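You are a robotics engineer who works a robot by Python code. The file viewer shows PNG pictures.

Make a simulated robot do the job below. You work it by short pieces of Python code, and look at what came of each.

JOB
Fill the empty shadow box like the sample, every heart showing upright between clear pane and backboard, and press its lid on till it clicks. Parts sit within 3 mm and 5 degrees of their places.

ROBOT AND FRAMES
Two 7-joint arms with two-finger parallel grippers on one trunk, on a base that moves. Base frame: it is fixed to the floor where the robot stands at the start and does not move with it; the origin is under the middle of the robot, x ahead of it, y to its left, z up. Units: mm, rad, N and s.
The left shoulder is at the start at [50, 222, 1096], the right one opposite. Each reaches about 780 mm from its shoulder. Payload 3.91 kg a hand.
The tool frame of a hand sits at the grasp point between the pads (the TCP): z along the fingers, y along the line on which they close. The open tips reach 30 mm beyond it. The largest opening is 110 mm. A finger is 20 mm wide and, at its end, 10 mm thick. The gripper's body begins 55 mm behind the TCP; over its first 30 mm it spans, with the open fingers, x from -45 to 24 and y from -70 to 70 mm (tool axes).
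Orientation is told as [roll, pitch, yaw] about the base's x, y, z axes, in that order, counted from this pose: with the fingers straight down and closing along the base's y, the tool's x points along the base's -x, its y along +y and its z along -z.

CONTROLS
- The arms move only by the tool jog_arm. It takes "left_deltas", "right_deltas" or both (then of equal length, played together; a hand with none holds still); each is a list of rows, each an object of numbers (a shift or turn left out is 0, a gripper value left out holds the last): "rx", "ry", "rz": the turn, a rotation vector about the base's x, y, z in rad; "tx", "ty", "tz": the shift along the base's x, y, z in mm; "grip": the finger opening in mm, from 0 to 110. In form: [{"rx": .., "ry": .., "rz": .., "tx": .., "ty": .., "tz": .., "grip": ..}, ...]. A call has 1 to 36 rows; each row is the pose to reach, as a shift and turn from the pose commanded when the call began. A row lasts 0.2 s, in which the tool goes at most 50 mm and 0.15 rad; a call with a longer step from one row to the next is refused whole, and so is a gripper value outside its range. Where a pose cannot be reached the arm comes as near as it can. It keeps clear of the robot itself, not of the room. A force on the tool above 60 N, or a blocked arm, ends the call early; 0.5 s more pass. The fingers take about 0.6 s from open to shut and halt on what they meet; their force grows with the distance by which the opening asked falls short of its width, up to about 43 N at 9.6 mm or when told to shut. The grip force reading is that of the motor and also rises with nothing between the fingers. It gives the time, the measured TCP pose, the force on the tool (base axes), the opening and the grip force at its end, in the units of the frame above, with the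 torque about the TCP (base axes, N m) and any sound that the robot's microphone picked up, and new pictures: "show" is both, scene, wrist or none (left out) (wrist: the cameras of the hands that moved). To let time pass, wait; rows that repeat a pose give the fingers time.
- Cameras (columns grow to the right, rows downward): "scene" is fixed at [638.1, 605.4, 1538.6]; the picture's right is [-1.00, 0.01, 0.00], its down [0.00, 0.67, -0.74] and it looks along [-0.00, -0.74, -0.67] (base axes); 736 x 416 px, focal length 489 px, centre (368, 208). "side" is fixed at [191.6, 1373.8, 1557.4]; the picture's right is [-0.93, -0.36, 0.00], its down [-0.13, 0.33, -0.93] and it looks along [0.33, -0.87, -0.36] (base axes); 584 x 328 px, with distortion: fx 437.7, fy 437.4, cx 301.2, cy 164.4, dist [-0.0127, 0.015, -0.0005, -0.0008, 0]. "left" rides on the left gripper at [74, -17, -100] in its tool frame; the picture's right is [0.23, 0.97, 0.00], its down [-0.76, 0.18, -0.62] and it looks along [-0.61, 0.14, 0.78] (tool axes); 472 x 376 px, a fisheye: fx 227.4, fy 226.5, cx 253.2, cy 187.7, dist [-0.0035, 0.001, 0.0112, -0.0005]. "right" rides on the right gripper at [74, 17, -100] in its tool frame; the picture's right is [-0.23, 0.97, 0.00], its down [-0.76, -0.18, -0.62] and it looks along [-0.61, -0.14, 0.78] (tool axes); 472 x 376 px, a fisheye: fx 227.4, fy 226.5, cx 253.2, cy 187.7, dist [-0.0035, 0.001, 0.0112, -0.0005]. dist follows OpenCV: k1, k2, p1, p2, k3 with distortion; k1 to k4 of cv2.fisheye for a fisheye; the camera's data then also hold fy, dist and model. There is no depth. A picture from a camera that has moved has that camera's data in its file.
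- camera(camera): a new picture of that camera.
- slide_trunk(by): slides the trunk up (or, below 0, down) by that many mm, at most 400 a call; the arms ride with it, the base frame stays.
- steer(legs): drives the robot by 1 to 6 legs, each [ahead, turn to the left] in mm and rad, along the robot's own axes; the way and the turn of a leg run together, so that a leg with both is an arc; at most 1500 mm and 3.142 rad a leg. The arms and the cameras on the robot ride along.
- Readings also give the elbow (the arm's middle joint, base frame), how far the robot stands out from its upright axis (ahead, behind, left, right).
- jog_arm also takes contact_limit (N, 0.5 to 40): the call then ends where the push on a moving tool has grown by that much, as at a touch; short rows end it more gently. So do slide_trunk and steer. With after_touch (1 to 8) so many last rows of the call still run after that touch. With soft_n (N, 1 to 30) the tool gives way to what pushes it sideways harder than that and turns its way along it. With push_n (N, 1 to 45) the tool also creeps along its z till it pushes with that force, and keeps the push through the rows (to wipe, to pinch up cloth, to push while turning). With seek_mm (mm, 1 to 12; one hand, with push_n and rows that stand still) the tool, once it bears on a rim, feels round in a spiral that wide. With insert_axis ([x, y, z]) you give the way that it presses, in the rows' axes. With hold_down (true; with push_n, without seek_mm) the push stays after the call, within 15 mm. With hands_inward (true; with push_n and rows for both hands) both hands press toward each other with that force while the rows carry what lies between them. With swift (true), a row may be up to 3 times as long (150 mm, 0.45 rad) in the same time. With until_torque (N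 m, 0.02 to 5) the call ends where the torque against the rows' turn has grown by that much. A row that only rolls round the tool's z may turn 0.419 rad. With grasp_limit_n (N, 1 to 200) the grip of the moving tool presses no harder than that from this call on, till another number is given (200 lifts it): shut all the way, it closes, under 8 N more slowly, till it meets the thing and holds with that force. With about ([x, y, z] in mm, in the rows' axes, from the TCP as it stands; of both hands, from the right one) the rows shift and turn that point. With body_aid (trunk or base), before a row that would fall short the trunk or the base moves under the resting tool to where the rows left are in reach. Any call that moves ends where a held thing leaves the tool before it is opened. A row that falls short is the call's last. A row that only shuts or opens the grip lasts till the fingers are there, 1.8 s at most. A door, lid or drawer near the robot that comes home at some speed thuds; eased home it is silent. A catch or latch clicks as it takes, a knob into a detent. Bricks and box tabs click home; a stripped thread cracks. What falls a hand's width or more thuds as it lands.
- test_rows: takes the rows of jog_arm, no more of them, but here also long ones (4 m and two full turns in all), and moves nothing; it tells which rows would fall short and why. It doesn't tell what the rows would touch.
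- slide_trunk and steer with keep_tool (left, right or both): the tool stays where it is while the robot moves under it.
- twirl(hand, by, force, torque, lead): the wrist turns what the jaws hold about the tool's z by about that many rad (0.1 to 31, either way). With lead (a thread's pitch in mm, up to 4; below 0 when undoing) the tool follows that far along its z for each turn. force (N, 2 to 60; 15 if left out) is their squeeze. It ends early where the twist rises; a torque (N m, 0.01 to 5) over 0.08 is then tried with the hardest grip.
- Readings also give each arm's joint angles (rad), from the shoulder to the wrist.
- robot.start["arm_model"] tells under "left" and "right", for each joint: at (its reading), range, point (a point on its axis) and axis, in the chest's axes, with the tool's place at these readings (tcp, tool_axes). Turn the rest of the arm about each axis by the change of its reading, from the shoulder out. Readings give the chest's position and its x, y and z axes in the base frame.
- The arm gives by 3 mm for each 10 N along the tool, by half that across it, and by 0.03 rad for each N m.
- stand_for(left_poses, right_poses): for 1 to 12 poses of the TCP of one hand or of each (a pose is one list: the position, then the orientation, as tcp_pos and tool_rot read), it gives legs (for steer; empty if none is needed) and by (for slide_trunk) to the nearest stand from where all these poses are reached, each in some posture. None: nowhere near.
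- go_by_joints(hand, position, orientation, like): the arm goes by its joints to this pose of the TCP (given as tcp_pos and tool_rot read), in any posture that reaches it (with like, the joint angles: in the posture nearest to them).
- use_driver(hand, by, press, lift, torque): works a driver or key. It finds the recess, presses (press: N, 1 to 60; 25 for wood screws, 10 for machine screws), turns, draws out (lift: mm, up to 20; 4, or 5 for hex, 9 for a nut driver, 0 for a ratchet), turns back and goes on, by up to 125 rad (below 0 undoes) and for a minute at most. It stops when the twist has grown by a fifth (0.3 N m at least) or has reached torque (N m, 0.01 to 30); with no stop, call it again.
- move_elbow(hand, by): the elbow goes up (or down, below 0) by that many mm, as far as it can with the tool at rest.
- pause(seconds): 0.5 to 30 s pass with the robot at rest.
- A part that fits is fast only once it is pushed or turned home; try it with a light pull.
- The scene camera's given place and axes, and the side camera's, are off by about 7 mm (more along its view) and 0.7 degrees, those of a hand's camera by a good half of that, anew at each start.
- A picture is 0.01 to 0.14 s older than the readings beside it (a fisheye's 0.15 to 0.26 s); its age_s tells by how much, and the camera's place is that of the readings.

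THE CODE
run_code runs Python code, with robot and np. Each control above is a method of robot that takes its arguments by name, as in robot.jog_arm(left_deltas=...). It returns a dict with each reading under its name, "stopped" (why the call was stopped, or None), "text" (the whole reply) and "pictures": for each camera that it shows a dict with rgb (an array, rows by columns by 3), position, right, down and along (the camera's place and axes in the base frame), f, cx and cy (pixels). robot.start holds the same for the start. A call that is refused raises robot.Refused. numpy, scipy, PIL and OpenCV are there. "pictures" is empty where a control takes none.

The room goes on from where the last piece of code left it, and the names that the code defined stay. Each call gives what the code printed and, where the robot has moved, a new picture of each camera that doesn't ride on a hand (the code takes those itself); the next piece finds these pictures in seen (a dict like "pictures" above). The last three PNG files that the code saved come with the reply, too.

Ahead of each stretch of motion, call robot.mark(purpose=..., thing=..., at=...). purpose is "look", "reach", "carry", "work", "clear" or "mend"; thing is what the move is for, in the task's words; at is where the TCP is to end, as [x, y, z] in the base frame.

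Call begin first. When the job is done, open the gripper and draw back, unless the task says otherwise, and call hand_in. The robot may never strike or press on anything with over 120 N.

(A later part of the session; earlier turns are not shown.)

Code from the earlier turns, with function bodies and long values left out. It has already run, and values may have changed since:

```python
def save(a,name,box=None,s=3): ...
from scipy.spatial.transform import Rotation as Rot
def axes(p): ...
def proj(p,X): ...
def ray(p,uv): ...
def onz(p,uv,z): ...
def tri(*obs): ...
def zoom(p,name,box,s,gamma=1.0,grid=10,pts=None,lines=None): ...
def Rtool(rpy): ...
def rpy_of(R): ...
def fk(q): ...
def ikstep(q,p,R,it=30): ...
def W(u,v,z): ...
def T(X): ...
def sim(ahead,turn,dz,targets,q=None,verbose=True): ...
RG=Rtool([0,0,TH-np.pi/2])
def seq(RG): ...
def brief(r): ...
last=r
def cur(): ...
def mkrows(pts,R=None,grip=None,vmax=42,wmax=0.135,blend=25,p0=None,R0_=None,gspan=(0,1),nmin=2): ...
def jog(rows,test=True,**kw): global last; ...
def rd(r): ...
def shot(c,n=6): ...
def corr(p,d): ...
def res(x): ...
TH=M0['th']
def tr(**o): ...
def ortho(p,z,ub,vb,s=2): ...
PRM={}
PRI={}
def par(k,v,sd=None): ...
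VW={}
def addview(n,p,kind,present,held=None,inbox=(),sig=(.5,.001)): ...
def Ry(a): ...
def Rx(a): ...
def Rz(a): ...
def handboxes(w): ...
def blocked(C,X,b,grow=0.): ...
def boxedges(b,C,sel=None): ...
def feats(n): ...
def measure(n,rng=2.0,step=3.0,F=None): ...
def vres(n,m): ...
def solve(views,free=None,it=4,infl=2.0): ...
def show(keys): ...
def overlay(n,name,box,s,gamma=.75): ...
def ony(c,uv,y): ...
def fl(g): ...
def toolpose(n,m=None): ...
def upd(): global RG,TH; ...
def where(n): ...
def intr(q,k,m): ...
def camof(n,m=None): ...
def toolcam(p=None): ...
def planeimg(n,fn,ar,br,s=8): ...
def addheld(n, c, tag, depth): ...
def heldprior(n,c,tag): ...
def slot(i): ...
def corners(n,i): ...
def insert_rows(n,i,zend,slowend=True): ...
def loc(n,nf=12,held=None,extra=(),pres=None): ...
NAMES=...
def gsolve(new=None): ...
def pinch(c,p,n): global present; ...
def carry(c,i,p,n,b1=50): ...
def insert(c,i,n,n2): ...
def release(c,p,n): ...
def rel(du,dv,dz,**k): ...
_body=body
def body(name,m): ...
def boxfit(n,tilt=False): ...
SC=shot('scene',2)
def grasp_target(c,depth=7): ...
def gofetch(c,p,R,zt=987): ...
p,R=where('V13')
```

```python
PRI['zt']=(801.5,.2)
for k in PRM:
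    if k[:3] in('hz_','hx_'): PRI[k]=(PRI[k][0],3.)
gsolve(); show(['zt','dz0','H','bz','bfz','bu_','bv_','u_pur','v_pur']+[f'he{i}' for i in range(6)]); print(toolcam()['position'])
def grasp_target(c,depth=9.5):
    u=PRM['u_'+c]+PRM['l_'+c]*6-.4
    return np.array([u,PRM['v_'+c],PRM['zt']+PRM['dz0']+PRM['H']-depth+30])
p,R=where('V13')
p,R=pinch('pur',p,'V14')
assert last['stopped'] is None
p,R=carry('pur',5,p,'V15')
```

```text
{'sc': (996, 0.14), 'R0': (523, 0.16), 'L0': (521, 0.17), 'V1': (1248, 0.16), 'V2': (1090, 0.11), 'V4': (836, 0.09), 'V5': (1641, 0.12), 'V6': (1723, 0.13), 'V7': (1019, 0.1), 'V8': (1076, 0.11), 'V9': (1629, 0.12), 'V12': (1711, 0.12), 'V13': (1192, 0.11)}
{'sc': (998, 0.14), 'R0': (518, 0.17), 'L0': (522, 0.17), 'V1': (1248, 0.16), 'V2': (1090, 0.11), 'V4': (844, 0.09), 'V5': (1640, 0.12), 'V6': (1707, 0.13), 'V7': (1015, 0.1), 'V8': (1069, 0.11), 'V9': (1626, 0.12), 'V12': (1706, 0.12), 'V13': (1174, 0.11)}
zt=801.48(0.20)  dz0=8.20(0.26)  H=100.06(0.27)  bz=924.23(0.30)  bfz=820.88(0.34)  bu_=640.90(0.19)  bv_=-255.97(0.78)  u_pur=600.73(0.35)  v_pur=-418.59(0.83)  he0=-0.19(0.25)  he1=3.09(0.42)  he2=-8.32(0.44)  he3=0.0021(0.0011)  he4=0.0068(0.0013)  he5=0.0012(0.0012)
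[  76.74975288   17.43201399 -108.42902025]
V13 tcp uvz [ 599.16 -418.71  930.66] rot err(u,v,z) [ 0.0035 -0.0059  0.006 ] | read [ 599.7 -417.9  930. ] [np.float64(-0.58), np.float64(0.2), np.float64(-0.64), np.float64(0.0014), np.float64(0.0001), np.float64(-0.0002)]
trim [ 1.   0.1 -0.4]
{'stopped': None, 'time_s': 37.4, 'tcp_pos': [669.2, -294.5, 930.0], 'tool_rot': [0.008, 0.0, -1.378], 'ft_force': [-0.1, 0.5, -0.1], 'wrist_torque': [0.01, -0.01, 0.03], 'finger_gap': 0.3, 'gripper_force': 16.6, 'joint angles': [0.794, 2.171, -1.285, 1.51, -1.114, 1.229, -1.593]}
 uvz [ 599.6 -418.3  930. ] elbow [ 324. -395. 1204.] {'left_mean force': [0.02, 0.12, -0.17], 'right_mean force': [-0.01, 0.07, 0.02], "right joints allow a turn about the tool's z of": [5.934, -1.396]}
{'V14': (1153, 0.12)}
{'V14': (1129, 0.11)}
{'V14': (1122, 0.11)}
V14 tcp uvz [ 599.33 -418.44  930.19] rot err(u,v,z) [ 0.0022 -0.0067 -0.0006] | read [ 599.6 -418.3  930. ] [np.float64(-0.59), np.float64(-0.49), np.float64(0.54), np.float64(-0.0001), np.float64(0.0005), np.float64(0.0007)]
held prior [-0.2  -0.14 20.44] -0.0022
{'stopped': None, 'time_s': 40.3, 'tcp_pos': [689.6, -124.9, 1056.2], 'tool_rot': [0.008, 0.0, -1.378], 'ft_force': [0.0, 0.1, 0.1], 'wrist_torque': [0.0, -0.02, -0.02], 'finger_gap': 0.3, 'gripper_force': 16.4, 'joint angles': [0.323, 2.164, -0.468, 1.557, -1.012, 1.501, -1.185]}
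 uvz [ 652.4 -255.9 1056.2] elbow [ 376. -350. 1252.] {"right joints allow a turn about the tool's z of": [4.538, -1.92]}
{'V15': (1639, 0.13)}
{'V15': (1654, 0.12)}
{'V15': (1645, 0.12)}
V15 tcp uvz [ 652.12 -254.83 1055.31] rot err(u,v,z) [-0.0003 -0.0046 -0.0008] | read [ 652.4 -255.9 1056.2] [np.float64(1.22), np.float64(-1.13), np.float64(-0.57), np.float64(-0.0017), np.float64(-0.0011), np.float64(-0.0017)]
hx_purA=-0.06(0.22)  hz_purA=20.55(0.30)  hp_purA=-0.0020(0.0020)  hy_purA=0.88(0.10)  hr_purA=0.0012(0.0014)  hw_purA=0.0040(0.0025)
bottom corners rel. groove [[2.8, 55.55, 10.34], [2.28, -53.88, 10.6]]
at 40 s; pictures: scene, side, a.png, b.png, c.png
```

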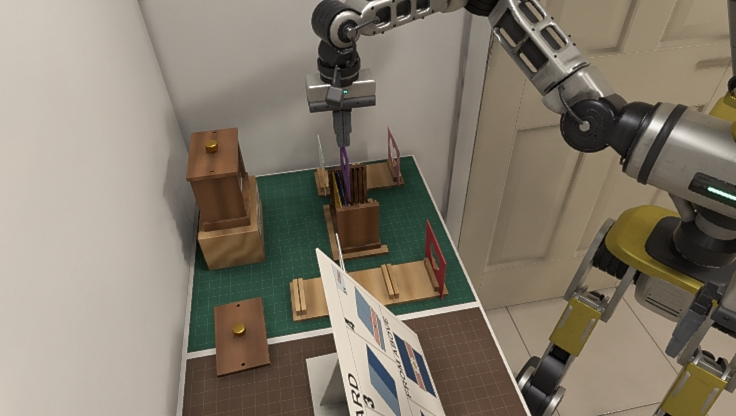

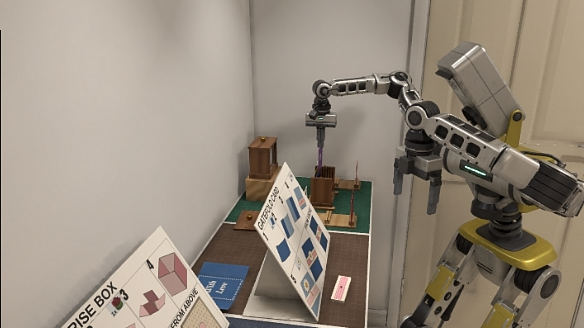

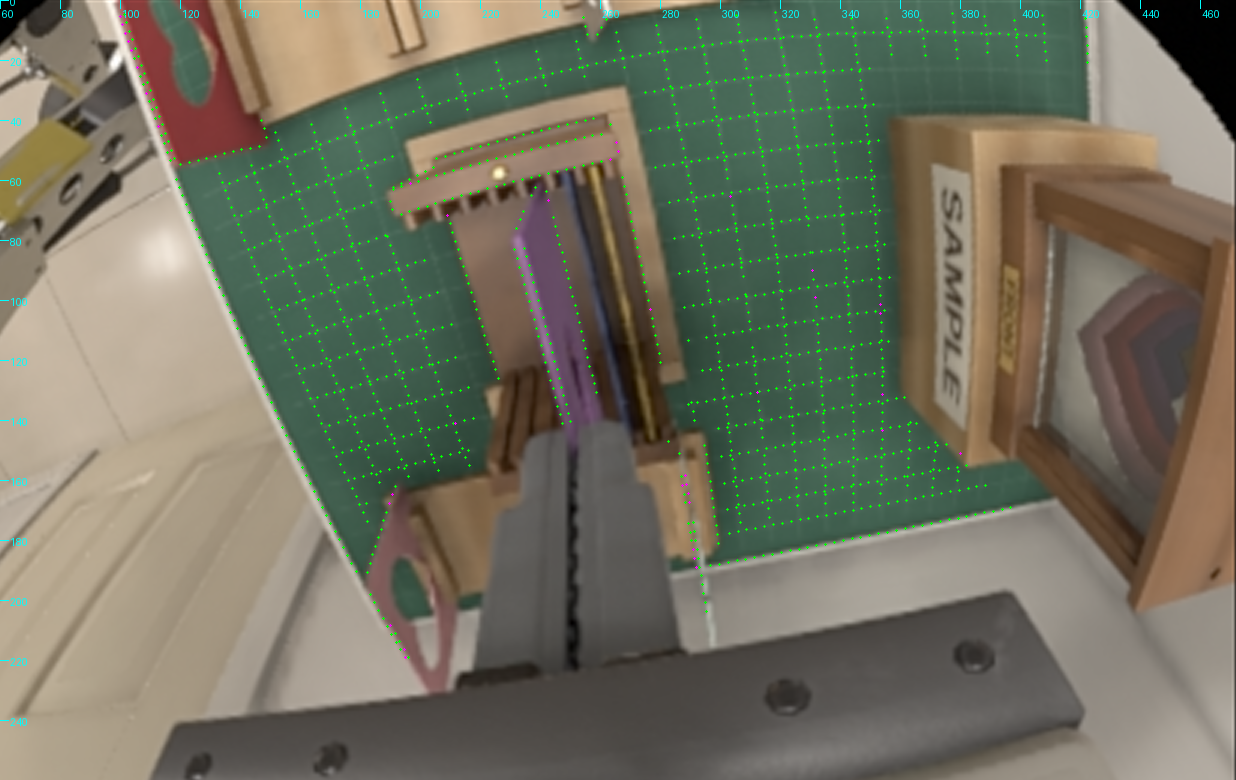

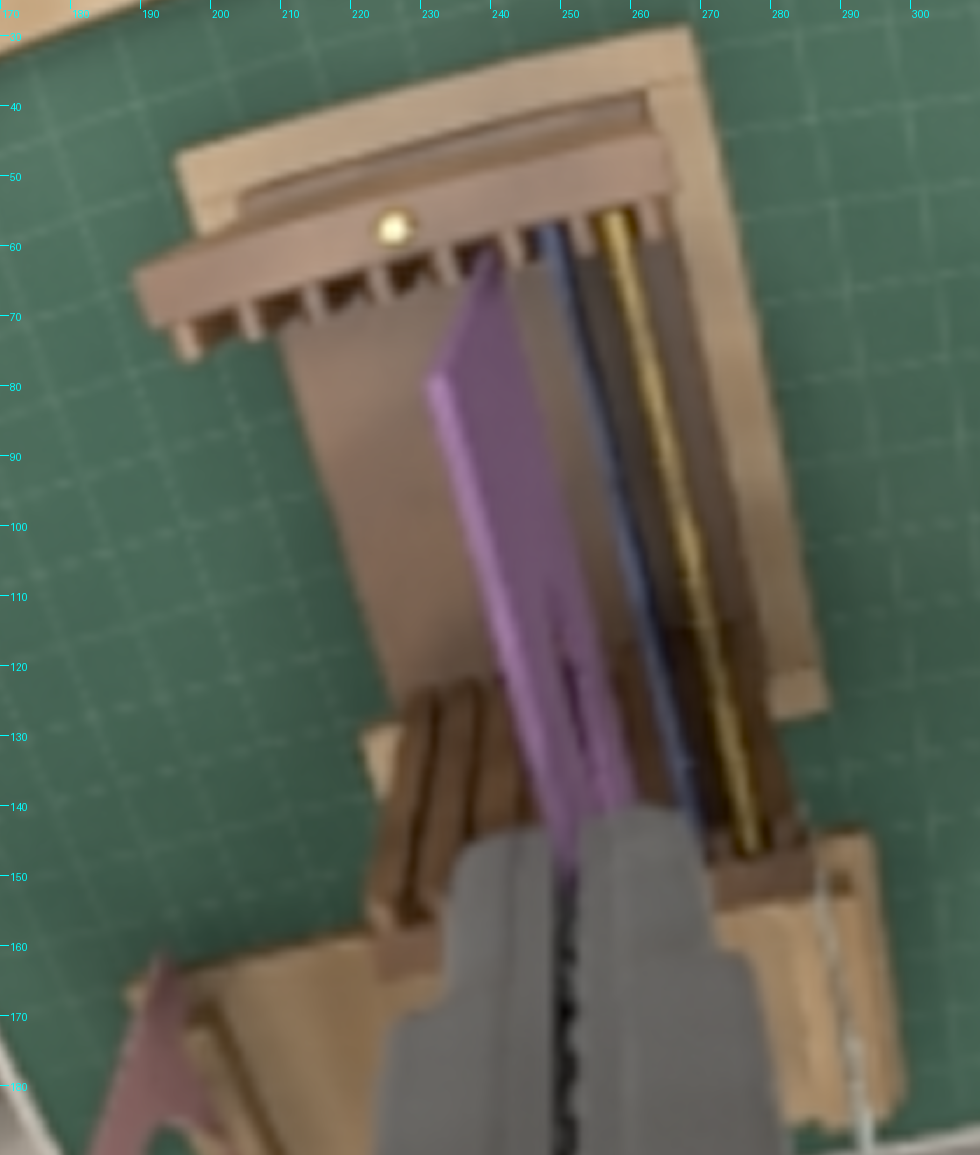

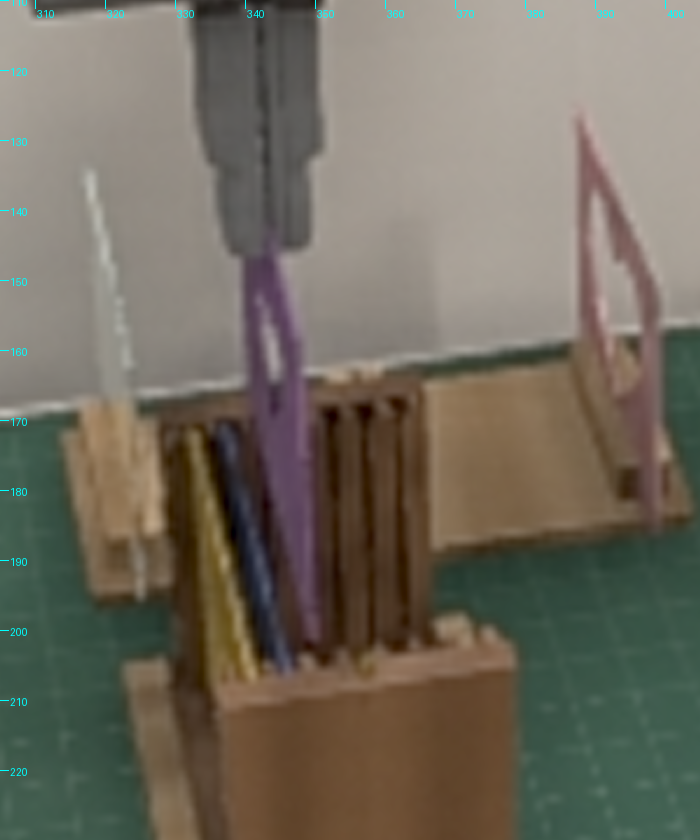

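```python
def insert_rows(n,i,zend):
    p,R=toolpose(n); c,Rc,h=body('held'+n,PRM); su,sv=slot(i)
    rv=Rot.from_matrix(Rz(TH+PRM['by'])@Rc.T).as_rotvec()*.7
    bot=c-Rc[:,2]*h[2]; bot2=p+Rot.from_rotvec(rv).apply(bot-p)
    d=W(su,sv,0)-bot2; gap=bot[2]-PRM['bz']; tot=p[2]-zend
    print('corr',T(d)[:2].round(2),T(rv).round(4),'gap',round(gap,1),'total',round(tot,1))
    zs=[gap*.4,gap-2,gap,gap+2,gap+5,gap+10]+list(np.linspace(gap+10,tot-3,5)[1:])+[tot]
    return [dict(tx=float(d[0]),ty=float(d[1]),tz=float(-z),rx=float(rv[0]),ry=float(rv[1]),rz=float(rv[2])) for z in zs],p+[d[0],d[1],-tot]
def insert(c,i,n,n2):
    rows,end=insert_rows(n,i,956.5)
    robot.mark(purpose='carry',thing=NAMES[c],at=end.tolist())
    jog(rows,contact_limit=3)
    p,R=loc(n2,12,held=(c,c+'A',9)); corners(n2,i)
    zoom(VW[n2]['p'],'b.png',(110,20,330,230),4,.7)
    return p,R
p,R=insert('pur',5,'V15','V16')
if last['stopped'] is None and abs(last['right_ft_force'][2])<1.5:
    p,R=release('pur',p,'V17')
```

```text
corr [-2.25 -1.03] [0.0016 0.0024 0.0032] gap 10.5 total 98.8
{'stopped': None, 'time_s': 45.1, 'tcp_pos': [687.7, -124.4, 955.7], 'tool_rot': [0.002, 0.001, -1.373], 'ft_force': [-0.2, 0.4, 0.3], 'wrist_torque': [-0.02, -0.01, 0.01], 'finger_gap': 0.3, 'gripper_force': 15.7, 'joint angles': [0.347, 2.058, -0.67, 1.67, -1.124, 1.272, -1.134]}
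 uvz [ 650.7 -255.   955.7] elbow [ 392. -362. 1222.] {"right joints allow a turn about the tool's z of": [4.712, -1.92]}
{'V16': (1751, 0.12)}
{'V16': (1755, 0.12)}
{'V16': (1755, 0.12)}
V16 tcp uvz [ 650.91 -255.6   957.53] rot err(u,v,z) [ 0.0024 -0.0003  0.0051] | read [ 650.7 -255.   955.7] [np.float64(-0.52), np.float64(2.1), np.float64(-0.39), np.float64(0.0009), np.float64(0.001), np.float64(0.0013)]
bottom corners rel. groove [[0.25, 54.99, -87.31], [0.26, -54.44, -87.31]]
{'stopped': None, 'time_s': 45.7, 'tcp_pos': [687.7, -124.4, 955.6], 'tool_rot': [0.002, 0.001, -1.373], 'ft_force': [-0.1, -0.1, 0.0], 'wrist_torque': [-0.01, 0.02, 0.03], 'finger_gap': 9.1, 'gripper_force': 0.1, 'joint angles': [0.346, 2.058, -0.67, 1.67, -1.124, 1.271, -1.134]}
 uvz [ 650.7 -255.   955.6] elbow [ 392. -362. 1222.] {'left_mean force': [0.21, 0.34, -0.03], 'right_mean force': [-0.19, 0.08, -0.09], "right joints allow a turn about the tool's z of": [4.712, -1.92]}
{'V17': (1692, 0.13)}
{'V17': (1692, 0.12)}
{'V17': (1691, 0.13)}
V17 tcp uvz [ 650.88 -255.61  955.6 ] rot err(u,v,z) [ 0.0021 -0.0004  0.0052] | read [ 650.7 -255.   955.6] [np.float64(-0.57), np.float64(0.93), np.float64(1.05), np.float64(0.0007), np.float64(0.0011), np.float64(0.0012)]
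at 46 s; pictures: scene, side, b.png, a.png, c.png
```

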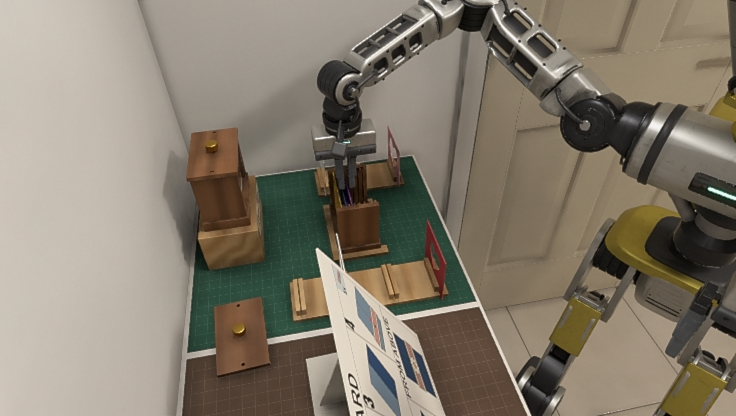

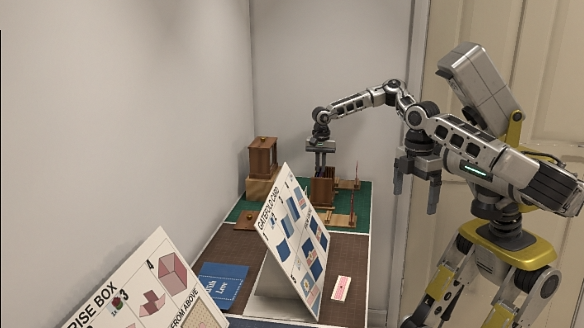

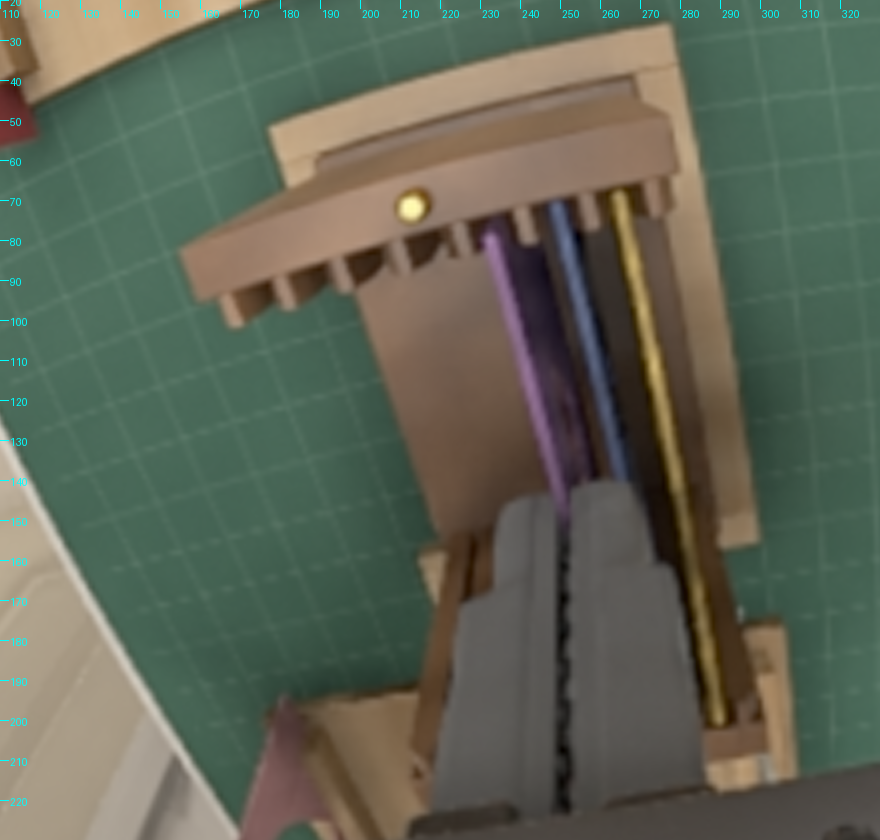

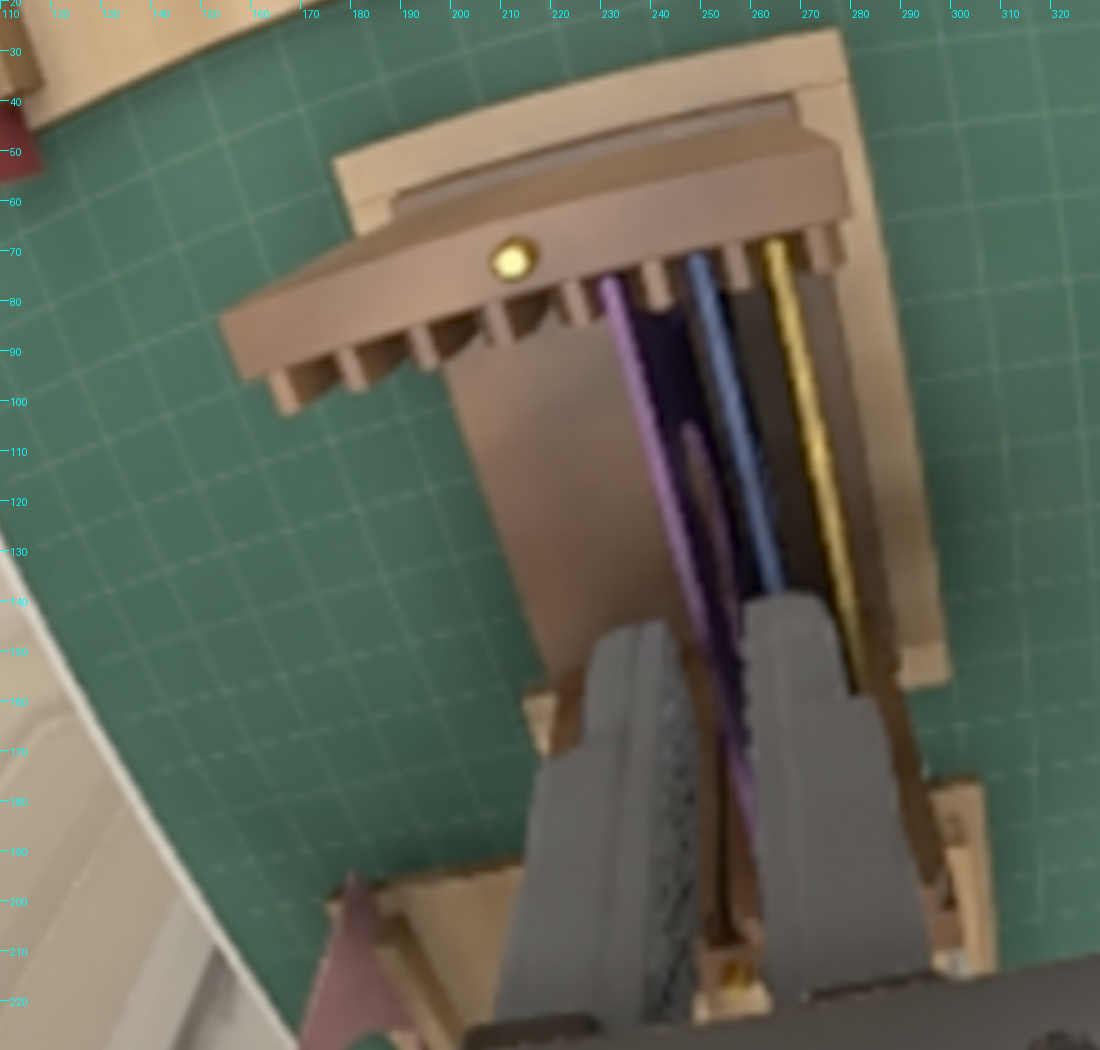

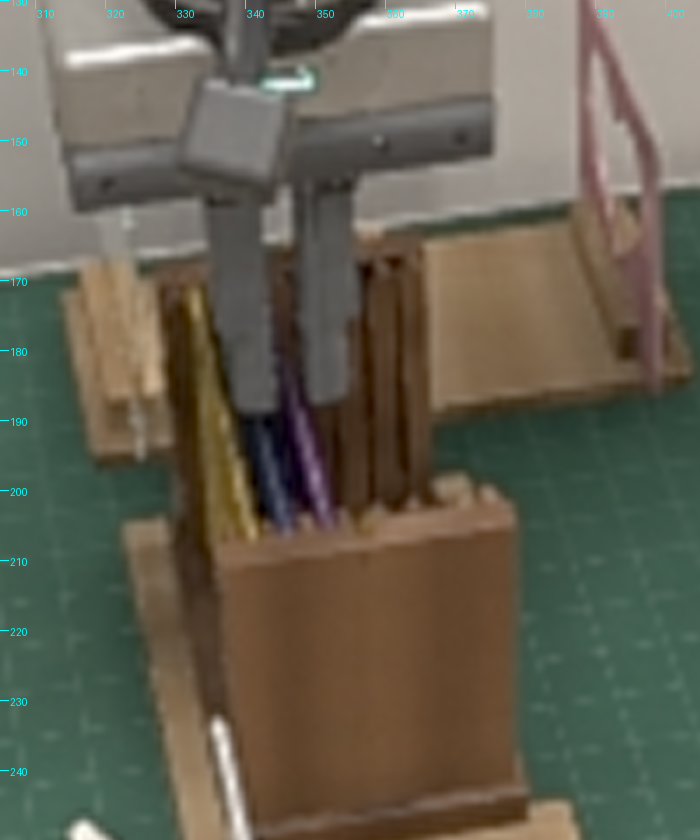

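```python
VW.pop('V16')
def carry(c,i,p,n,b1=50):
    pu=T(p); su,sv=slot(i); zh=PRM['bz']+9+PRM['H']+PRM['hz_'+c+'A']
    sv-=PRM['hx_'+c+'A']+.5; su-=1.2; tgt=W(su,sv,zh)
    robot.mark(purpose='carry',thing=NAMES[c],at=tgt.tolist())
    rows=mkrows([W(pu[0],pu[1],zh+22),W(su,sv,zh+22),tgt],None,p0=p,vmax=32,blend=[b1,35])
    jog(rows+rows[-1:])
    p,R=loc(n,16,held=(c,c+'A',9)); show([k for k in PRM if k.endswith('_'+c+'A')]); corners(n,i)
    overlay(n,'a.png',(60,0,472,260),3); zoom(VW[n]['p'],'b.png',(170,25,310,190),6,.7)
    SC=shot('scene',2); zoom(SC,'c.png',(305,110,405,230),6,.7)
    return p,R
gofetch('red',p,R)
assert last['stopped'] is None
p,R=loc('V18'); gsolve('V18'); p,R=where('V18'); show(['u_red','v_red','l_red','y_red'])
assert np.linalg.norm(W(*grasp_target('red'))-p)<5
p,R=pinch('red',p,'V19')
assert last['stopped'] is None
p,R=carry('red',4,p,'V20')
```

```text
{'stopped': None, 'time_s': 48.3, 'tcp_pos': [522.7, 6.8, 929.9], 'tool_rot': [-0.002, 0.0, -1.372], 'ft_force': [0.1, -0.2, -1.2], 'wrist_torque': [0.0, -0.02, -0.01], 'finger_gap': 22.3, 'gripper_force': 0.0, 'joint angles': [0.096, 2.159, -0.304, 2.334, -1.229, 1.056, -0.37]}
 uvz [514.2 -94.4 929.9] elbow [ 409. -324. 1257.] {"right joints allow a turn about the tool's z of": [3.665, -2.618]}
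{'V18': (763, 0.25)}
{'V18': (817, 0.19)}
{'V18': (820, 0.13)}
V18 tcp uvz [513.94 -95.42 936.2 ] rot err(u,v,z) [-0.0036  0.0021  0.0046] | read [514.2 -94.4 929.9] [np.float64(-0.35), np.float64(2.87), np.float64(-2.68), np.float64(-0.0023), np.float64(0.0013), np.float64(-0.0005)]
{'sc': (998, 0.14), 'R0': (518, 0.18), 'L0': (522, 0.17), 'V1': (1248, 0.16), 'V2': (1090, 0.11), 'V4': (844, 0.08), 'V5': (1640, 0.12), 'V6': (1707, 0.13), 'V7': (1015, 0.1), 'V8': (1069, 0.11), 'V9': (1626, 0.12), 'V12': (1706, 0.12), 'V13': (1174, 0.11), 'V14': (1122, 0.11), 'V15': (1645, 0.12), 'V17': (1691, 0.12), 'V18': (820, 0.12)}
{'sc': (995, 0.14), 'R0': (515, 0.18), 'L0': (519, 0.17), 'V1': (1248, 0.17), 'V2': (1090, 0.12), 'V4': (845, 0.09), 'V5': (1636, 0.12), 'V6': (1706, 0.13), 'V7': (1014, 0.1), 'V8': (1070, 0.11), 'V9': (1628, 0.12), 'V12': (1707, 0.12), 'V13': (1177, 0.11), 'V14': (1124, 0.11), 'V15': (1644, 0.12), 'V17': (1689, 0.12), 'V18': (824, 0.11)}
V18 tcp uvz [514.6  -94.74 936.31] rot err(u,v,z) [-0.002   0.0022  0.0054] | read [514.3 -93.8 929.9] [np.float64(0.25), np.float64(2.99), np.float64(-2.9), np.float64(-0.0008), np.float64(0.0007), np.float64(-0.0004)]
u_red=516.13(0.20)  v_red=-92.55(0.67)  l_red=0.0284(0.0016)  y_red=-0.0021(0.0013)
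Traceback (most recent call last):
  File "code31", line 16, in <module>
    assert np.linalg.norm(W(*grasp_target('red'))-p)<5
           ^^^^^^^^^^^^^^^^^^^^^^^^^^^^^^^^^^^^^^^^^^^
AssertionError
at 48 s; pictures: scene, side
```

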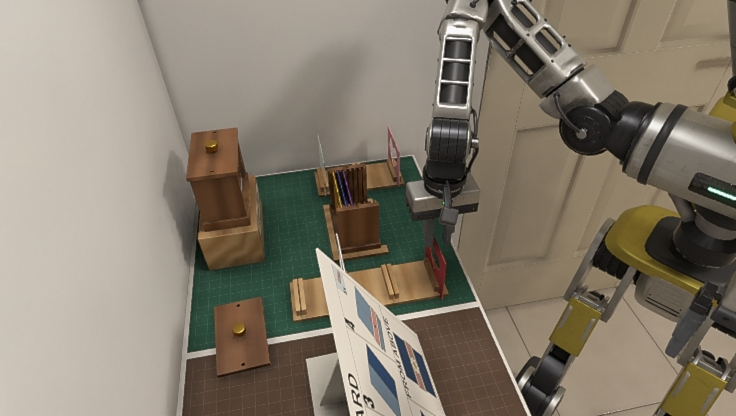

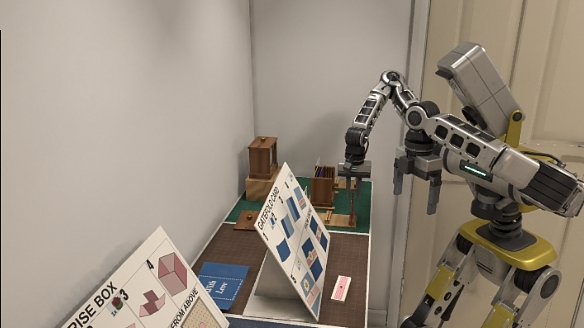

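```python
def settle():
    global last
    last=robot.pause(seconds=0.5); print('mean force',last.get('right_mean force'),{k:v for k,v in last.items() if 'sound' in k})
for n in ('V18','V2','V5','V6','V7','V9','V12','V13','V15'):
    for i in range(3): PRI[f'{n}_{i}']=(0,5. if n=='V18' else (.8 if i==0 else 1.6))
settle()
p,R=loc('V18b'); gsolve('V18b'); p,R=where('V18b'); show(['u_red','v_red','l_red','y_red','bu_','bv_','bz']); print(toolcam()['position'])
def carry(c,i,p,n,b1=50):
    pu=T(p); su,sv=slot(i); zh=PRM['bz']+9+PRM['H']+PRM['hz_'+c+'A']
    sv-=PRM['hx_'+c+'A']+.5; su-=1.2; tgt=W(su,sv,zh)
    robot.mark(purpose='carry',thing=NAMES[c],at=tgt.tolist())
    rows=mkrows([W(pu[0],pu[1],zh+22),W(su,sv,zh+22),tgt],None,p0=p,vmax=32,blend=[b1,35])
    jog(rows); assert last['stopped'] is None; settle()
    p,R=loc(n,16,held=(c,c+'A',9)); show([k for k in PRM if k.endswith('_'+c+'A')]); corners(n,i)
    overlay(n,'a.png',(60,0,472,260),3); zoom(VW[n]['p'],'b.png',(170,25,310,190),6,.7)
    SC=shot('scene',2); zoom(SC,'c.png',(305,110,405,230),6,.7)
    return p,R
def gofetch(c,p,R,zt=987):
    pu=T(p); g=grasp_target(c); tgt=W(*g)
    robot.mark(purpose='reach',thing=NAMES[c],at=tgt.tolist())
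    Rm=Rot.from_rotvec(.5*Rot.from_matrix(R@RG.T).as_rotvec()).as_matrix()@RG
    rows=mkrows([W(pu[0],pu[1],zt),W(g[0],g[1],zt),tgt],RG,R0_=Rm,grip=24,p0=p,vmax=32,blend=30,gspan=(.25,.6))
    jog(rows); assert last['stopped'] is None; settle()
assert np.linalg.norm(W(*grasp_target('red'))-p)<5
p,R=pinch('red',p,'V19')
assert last['stopped'] is None
p,R=carry('red',4,p,'V20')
```

```text
mean force [0.08, -0.51, 0.02] {}
{'V18b': (821, 0.14)}
{'V18b': (809, 0.11)}
{'V18b': (803, 0.11)}
V18b tcp uvz [514.87 -93.83 930.29] rot err(u,v,z) [0.001  0.0011 0.0057] | read [514.2 -93.8 930.3] [np.float64(0.45), np.float64(-1.51), np.float64(1.56), np.float64(0.0014), np.float64(0.0005), np.float64(-0.0001)]
{'sc': (995, 0.14), 'R0': (515, 0.18), 'L0': (519, 0.17), 'V1': (1248, 0.16), 'V2': (1090, 0.12), 'V4': (845, 0.1), 'V5': (1636, 0.12), 'V6': (1706, 0.13), 'V7': (1014, 0.1), 'V8': (1070, 0.11), 'V9': (1628, 0.12), 'V12': (1707, 0.12), 'V13': (1177, 0.11), 'V14': (1124, 0.11), 'V15': (1644, 0.12), 'V17': (1689, 0.12), 'V18': (824, 0.11), 'V18b': (803, 0.11)}
{'sc': (995, 0.14), 'R0': (519, 0.18), 'L0': (516, 0.17), 'V1': (1240, 0.16), 'V2': (1085, 0.12), 'V4': (833, 0.1), 'V5': (1657, 0.12), 'V6': (1764, 0.13), 'V7': (1003, 0.1), 'V8': (1064, 0.11), 'V9': (1642, 0.12), 'V12': (1760, 0.13), 'V13': (1179, 0.11), 'V14': (1127, 0.11), 'V15': (1664, 0.12), 'V17': (1742, 0.13), 'V18': (820, 0.1), 'V18b': (804, 0.1)}
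V18b tcp uvz [515.28 -93.35 930.91] rot err(u,v,z) [0.0009 0.0014 0.0062] | read [514.2 -93.5 930.3] [np.float64(0.79), np.float64(-1.32), np.float64(0.92), np.float64(0.0012), np.float64(0.0003), np.float64(-0.0001)]
u_red=516.60(0.16)  v_red=-92.15(0.67)  l_red=0.0284(0.0015)  y_red=-0.0021(0.0012)  bu_=641.49(0.11)  bv_=-254.93(0.67)  bz=924.25(0.27)
[  76.10443551   17.3831879  -108.14514007]
trim [ 1.1  1.2 -0.6]
{'stopped': None, 'time_s': 50.0, 'tcp_pos': [524.6, 7.4, 928.9], 'tool_rot': [-0.002, 0.0, -1.372], 'ft_force': [-0.4, 0.7, -0.6], 'wrist_torque': [0.07, -0.02, -0.03], 'finger_gap': 0.3, 'gripper_force': 32.1, 'joint angles': [0.086, 2.155, -0.297, 2.33, -1.23, 1.056, -0.368]}
 uvz [516.3 -93.3 928.9] elbow [ 406. -323. 1256.] {"right joints allow a turn about the tool's z of": [3.665, -2.618]}
{'V19': (788, 0.12)}
{'V19': (792, 0.09)}
{'V19': (795, 0.1)}
V19 tcp uvz [516.6  -92.55 929.91] rot err(u,v,z) [-0.0002  0.0024  0.0062] | read [516.3 -93.3 928.9] [np.float64(0.51), np.float64(0.29), np.float64(-1.37), np.float64(-0.0005), np.float64(-0.0007), np.float64(0.001)]
held prior [ 0.4   0.05 20.09] 0.0002
{'stopped': None, 'time_s': 53.1, 'tcp_pos': [675.0, -129.2, 1052.7], 'tool_rot': [-0.002, 0.002, -1.37], 'ft_force': [-0.7, -0.2, 0.2], 'wrist_torque': [0.02, -0.03, 0.01], 'finger_gap': 0.3, 'gripper_force': 32.0, 'joint angles': [0.452, 2.119, -0.503, 1.613, -1.082, 1.566, -1.14]}
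 uvz [ 637.7 -256.1 1052.7] elbow [ 371. -361. 1238.] {"right joints allow a turn about the tool's z of": [4.538, -1.92]}
mean force [0.0, -0.39, -0.17] {}
{'V20': (1677, 0.13)}
{'V20': (1672, 0.12)}
{'V20': (1668, 0.12)}
V20 tcp uvz [ 639.33 -255.63 1054.04] rot err(u,v,z) [-0.0007  0.0021  0.0065] | read [ 637.9 -256.3 1052.2] [np.float64(0.25), np.float64(-0.2), np.float64(-0.11), np.float64(-0.0006), np.float64(0.0023), np.float64(-0.0009)]
hx_redA=0.39(0.22)  hz_redA=20.19(0.30)  hp_redA=0.0001(0.0020)  hy_redA=0.75(0.10)  hr_redA=0.0028(0.0013)  hw_redA=0.0059(0.0025)
bottom corners rel. groove [[-1.98, 54.34, 9.72], [-1.91, -55.1, 9.78]]
at 54 s; pictures: scene, side, a.png, b.png, c.png
```

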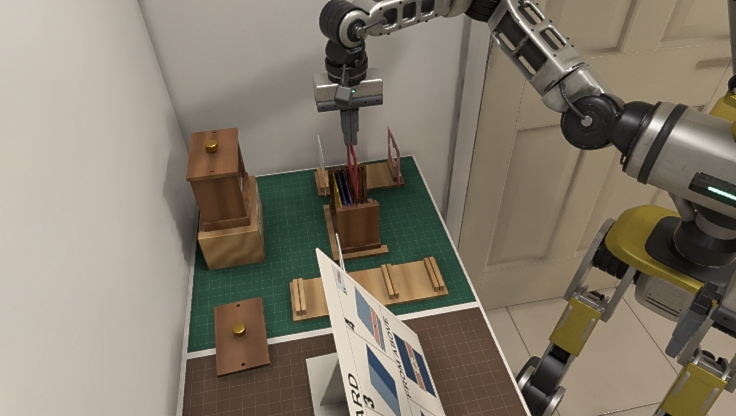

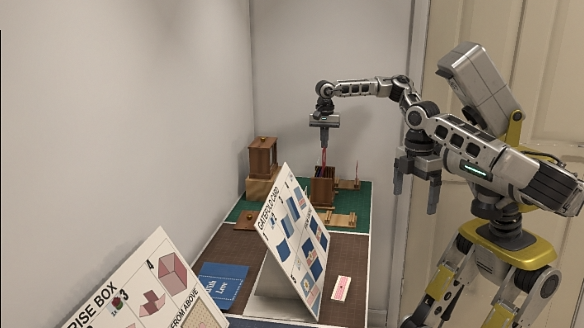

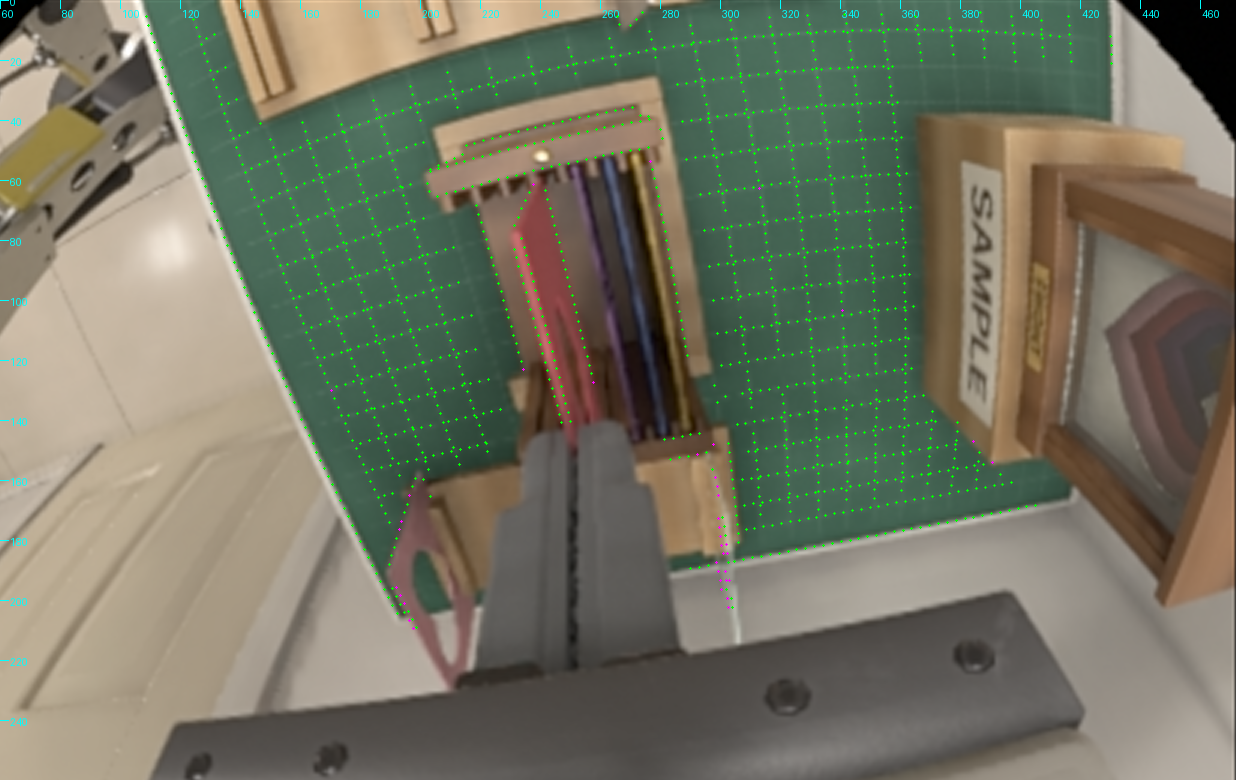

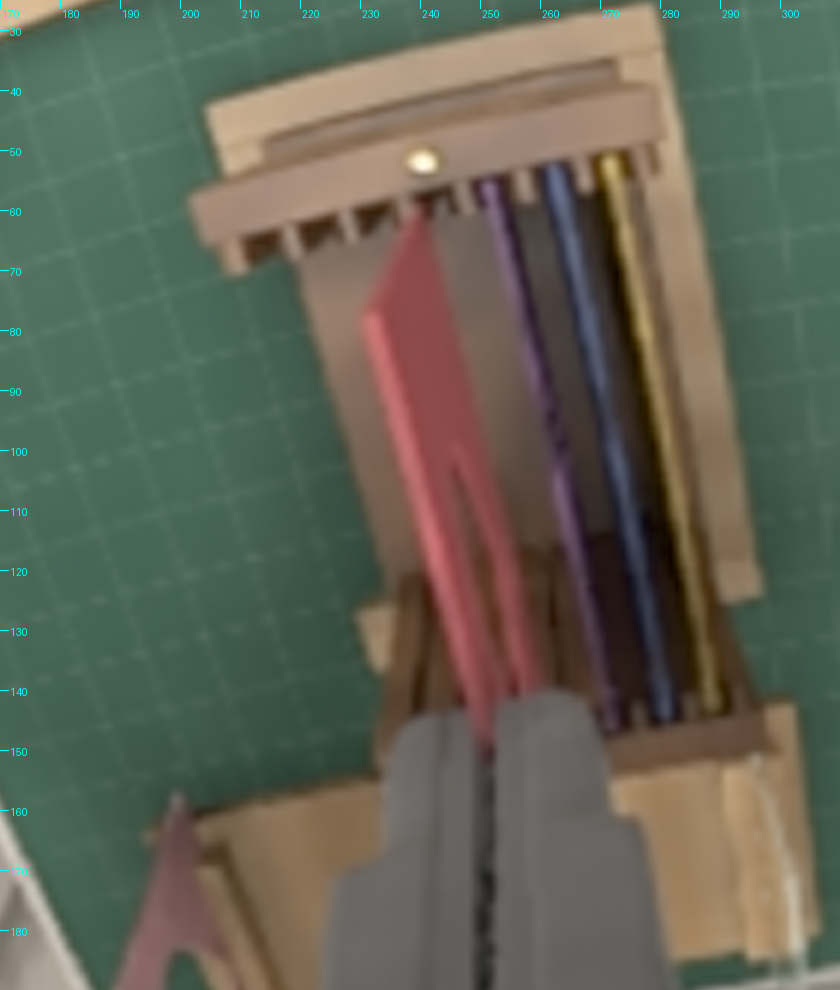

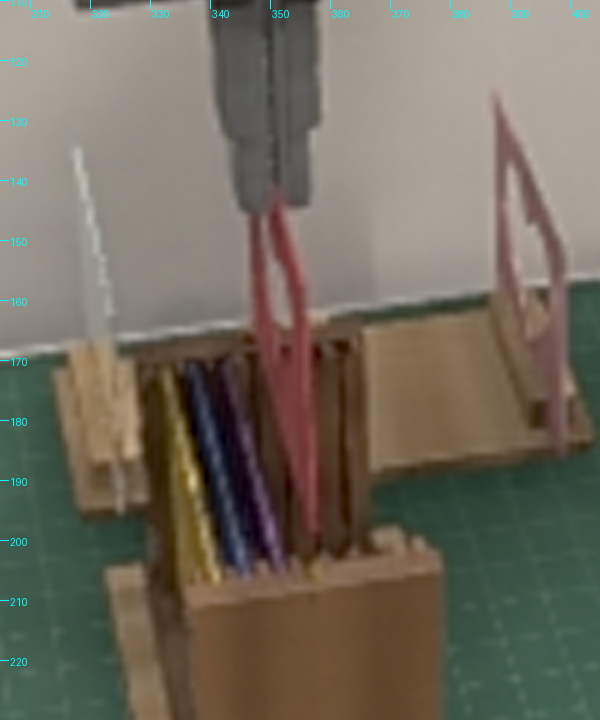

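```python
def insert(c,i,n,n2):
    rows,end=insert_rows(n,i,956.8)
    robot.mark(purpose='carry',thing=NAMES[c],at=end.tolist())
    jog(rows,contact_limit=3)
    p,R=loc(n2,12,held=(c,c+'A',9)); corners(n2,i)
    zoom(VW[n2]['p'],'b.png',(110,20,330,230),3,.7); VW.pop(n2)
    return p,R
p,R=insert('red',4,'V20','V21')
if last['stopped'] is None and abs(last['right_ft_force'][2])<1.5:
    p,R=release('red',p,'V22')
```

```text
corr [1.53 0.33] [ 0.0004 -0.0034 -0.001 ] gap 9.7 total 97.2
{'stopped': None, 'time_s': 58.3, 'tcp_pos': [677.9, -126.7, 956.1], 'tool_rot': [0.007, 0.006, -1.372], 'ft_force': [-0.7, -1.5, -0.2], 'wrist_torque': [-0.02, 0.02, -0.01], 'finger_gap': 0.3, 'gripper_force': 31.8, 'joint angles': [0.487, 2.037, -0.749, 1.723, -1.187, 1.307, -1.094]}
 uvz [ 641.1 -254.2  956.1] elbow [ 382. -369. 1214.] {"right joints allow a turn about the tool's z of": [4.712, -1.92]}
{'V21': (1767, 0.12)}
{'V21': (1765, 0.12)}
{'V21': (1764, 0.12)}
V21 tcp uvz [ 641.02 -254.7   957.65] rot err(u,v,z) [ 0.0065 -0.0071  0.0059] | read [ 641.1 -254.2  956.1] [np.float64(-0.19), np.float64(0.07), np.float64(-0.65), np.float64(0.0014), np.float64(-0.0003), np.float64(0.0034)]
bottom corners rel. groove [[0.61, 56.08, -86.26], [0.59, -53.36, -86.98]]
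{'stopped': None, 'time_s': 58.8, 'tcp_pos': [677.9, -126.7, 955.9], 'tool_rot': [0.007, 0.006, -1.372], 'ft_force': [-0.1, -1.2, -1.1], 'wrist_torque': [0.01, 0.03, 0.0], 'finger_gap': 10.1, 'gripper_force': 0.0, 'joint angles': [0.487, 2.037, -0.749, 1.723, -1.187, 1.307, -1.094]}
 uvz [ 641.1 -254.2  955.9] elbow [ 382. -369. 1214.] {'left_mean force': [0.07, 0.06, -0.02], 'right_mean force': [-0.14, 0.07, -0.01], "right joints allow a turn about the tool's z of": [4.712, -1.92]}
{'V22': (1685, 0.12)}
{'V22': (1687, 0.12)}
{'V22': (1686, 0.12)}
V22 tcp uvz [ 641.   -254.75  955.78] rot err(u,v,z) [ 0.0064 -0.0066  0.0059] | read [ 641.1 -254.2  955.9] [np.float64(-0.15), np.float64(-0.88), np.float64(0.76), np.float64(0.0013), np.float64(-0.0005), np.float64(0.0033)]
at 59 s; pictures: scene, side, b.png, a.png, c.png
```

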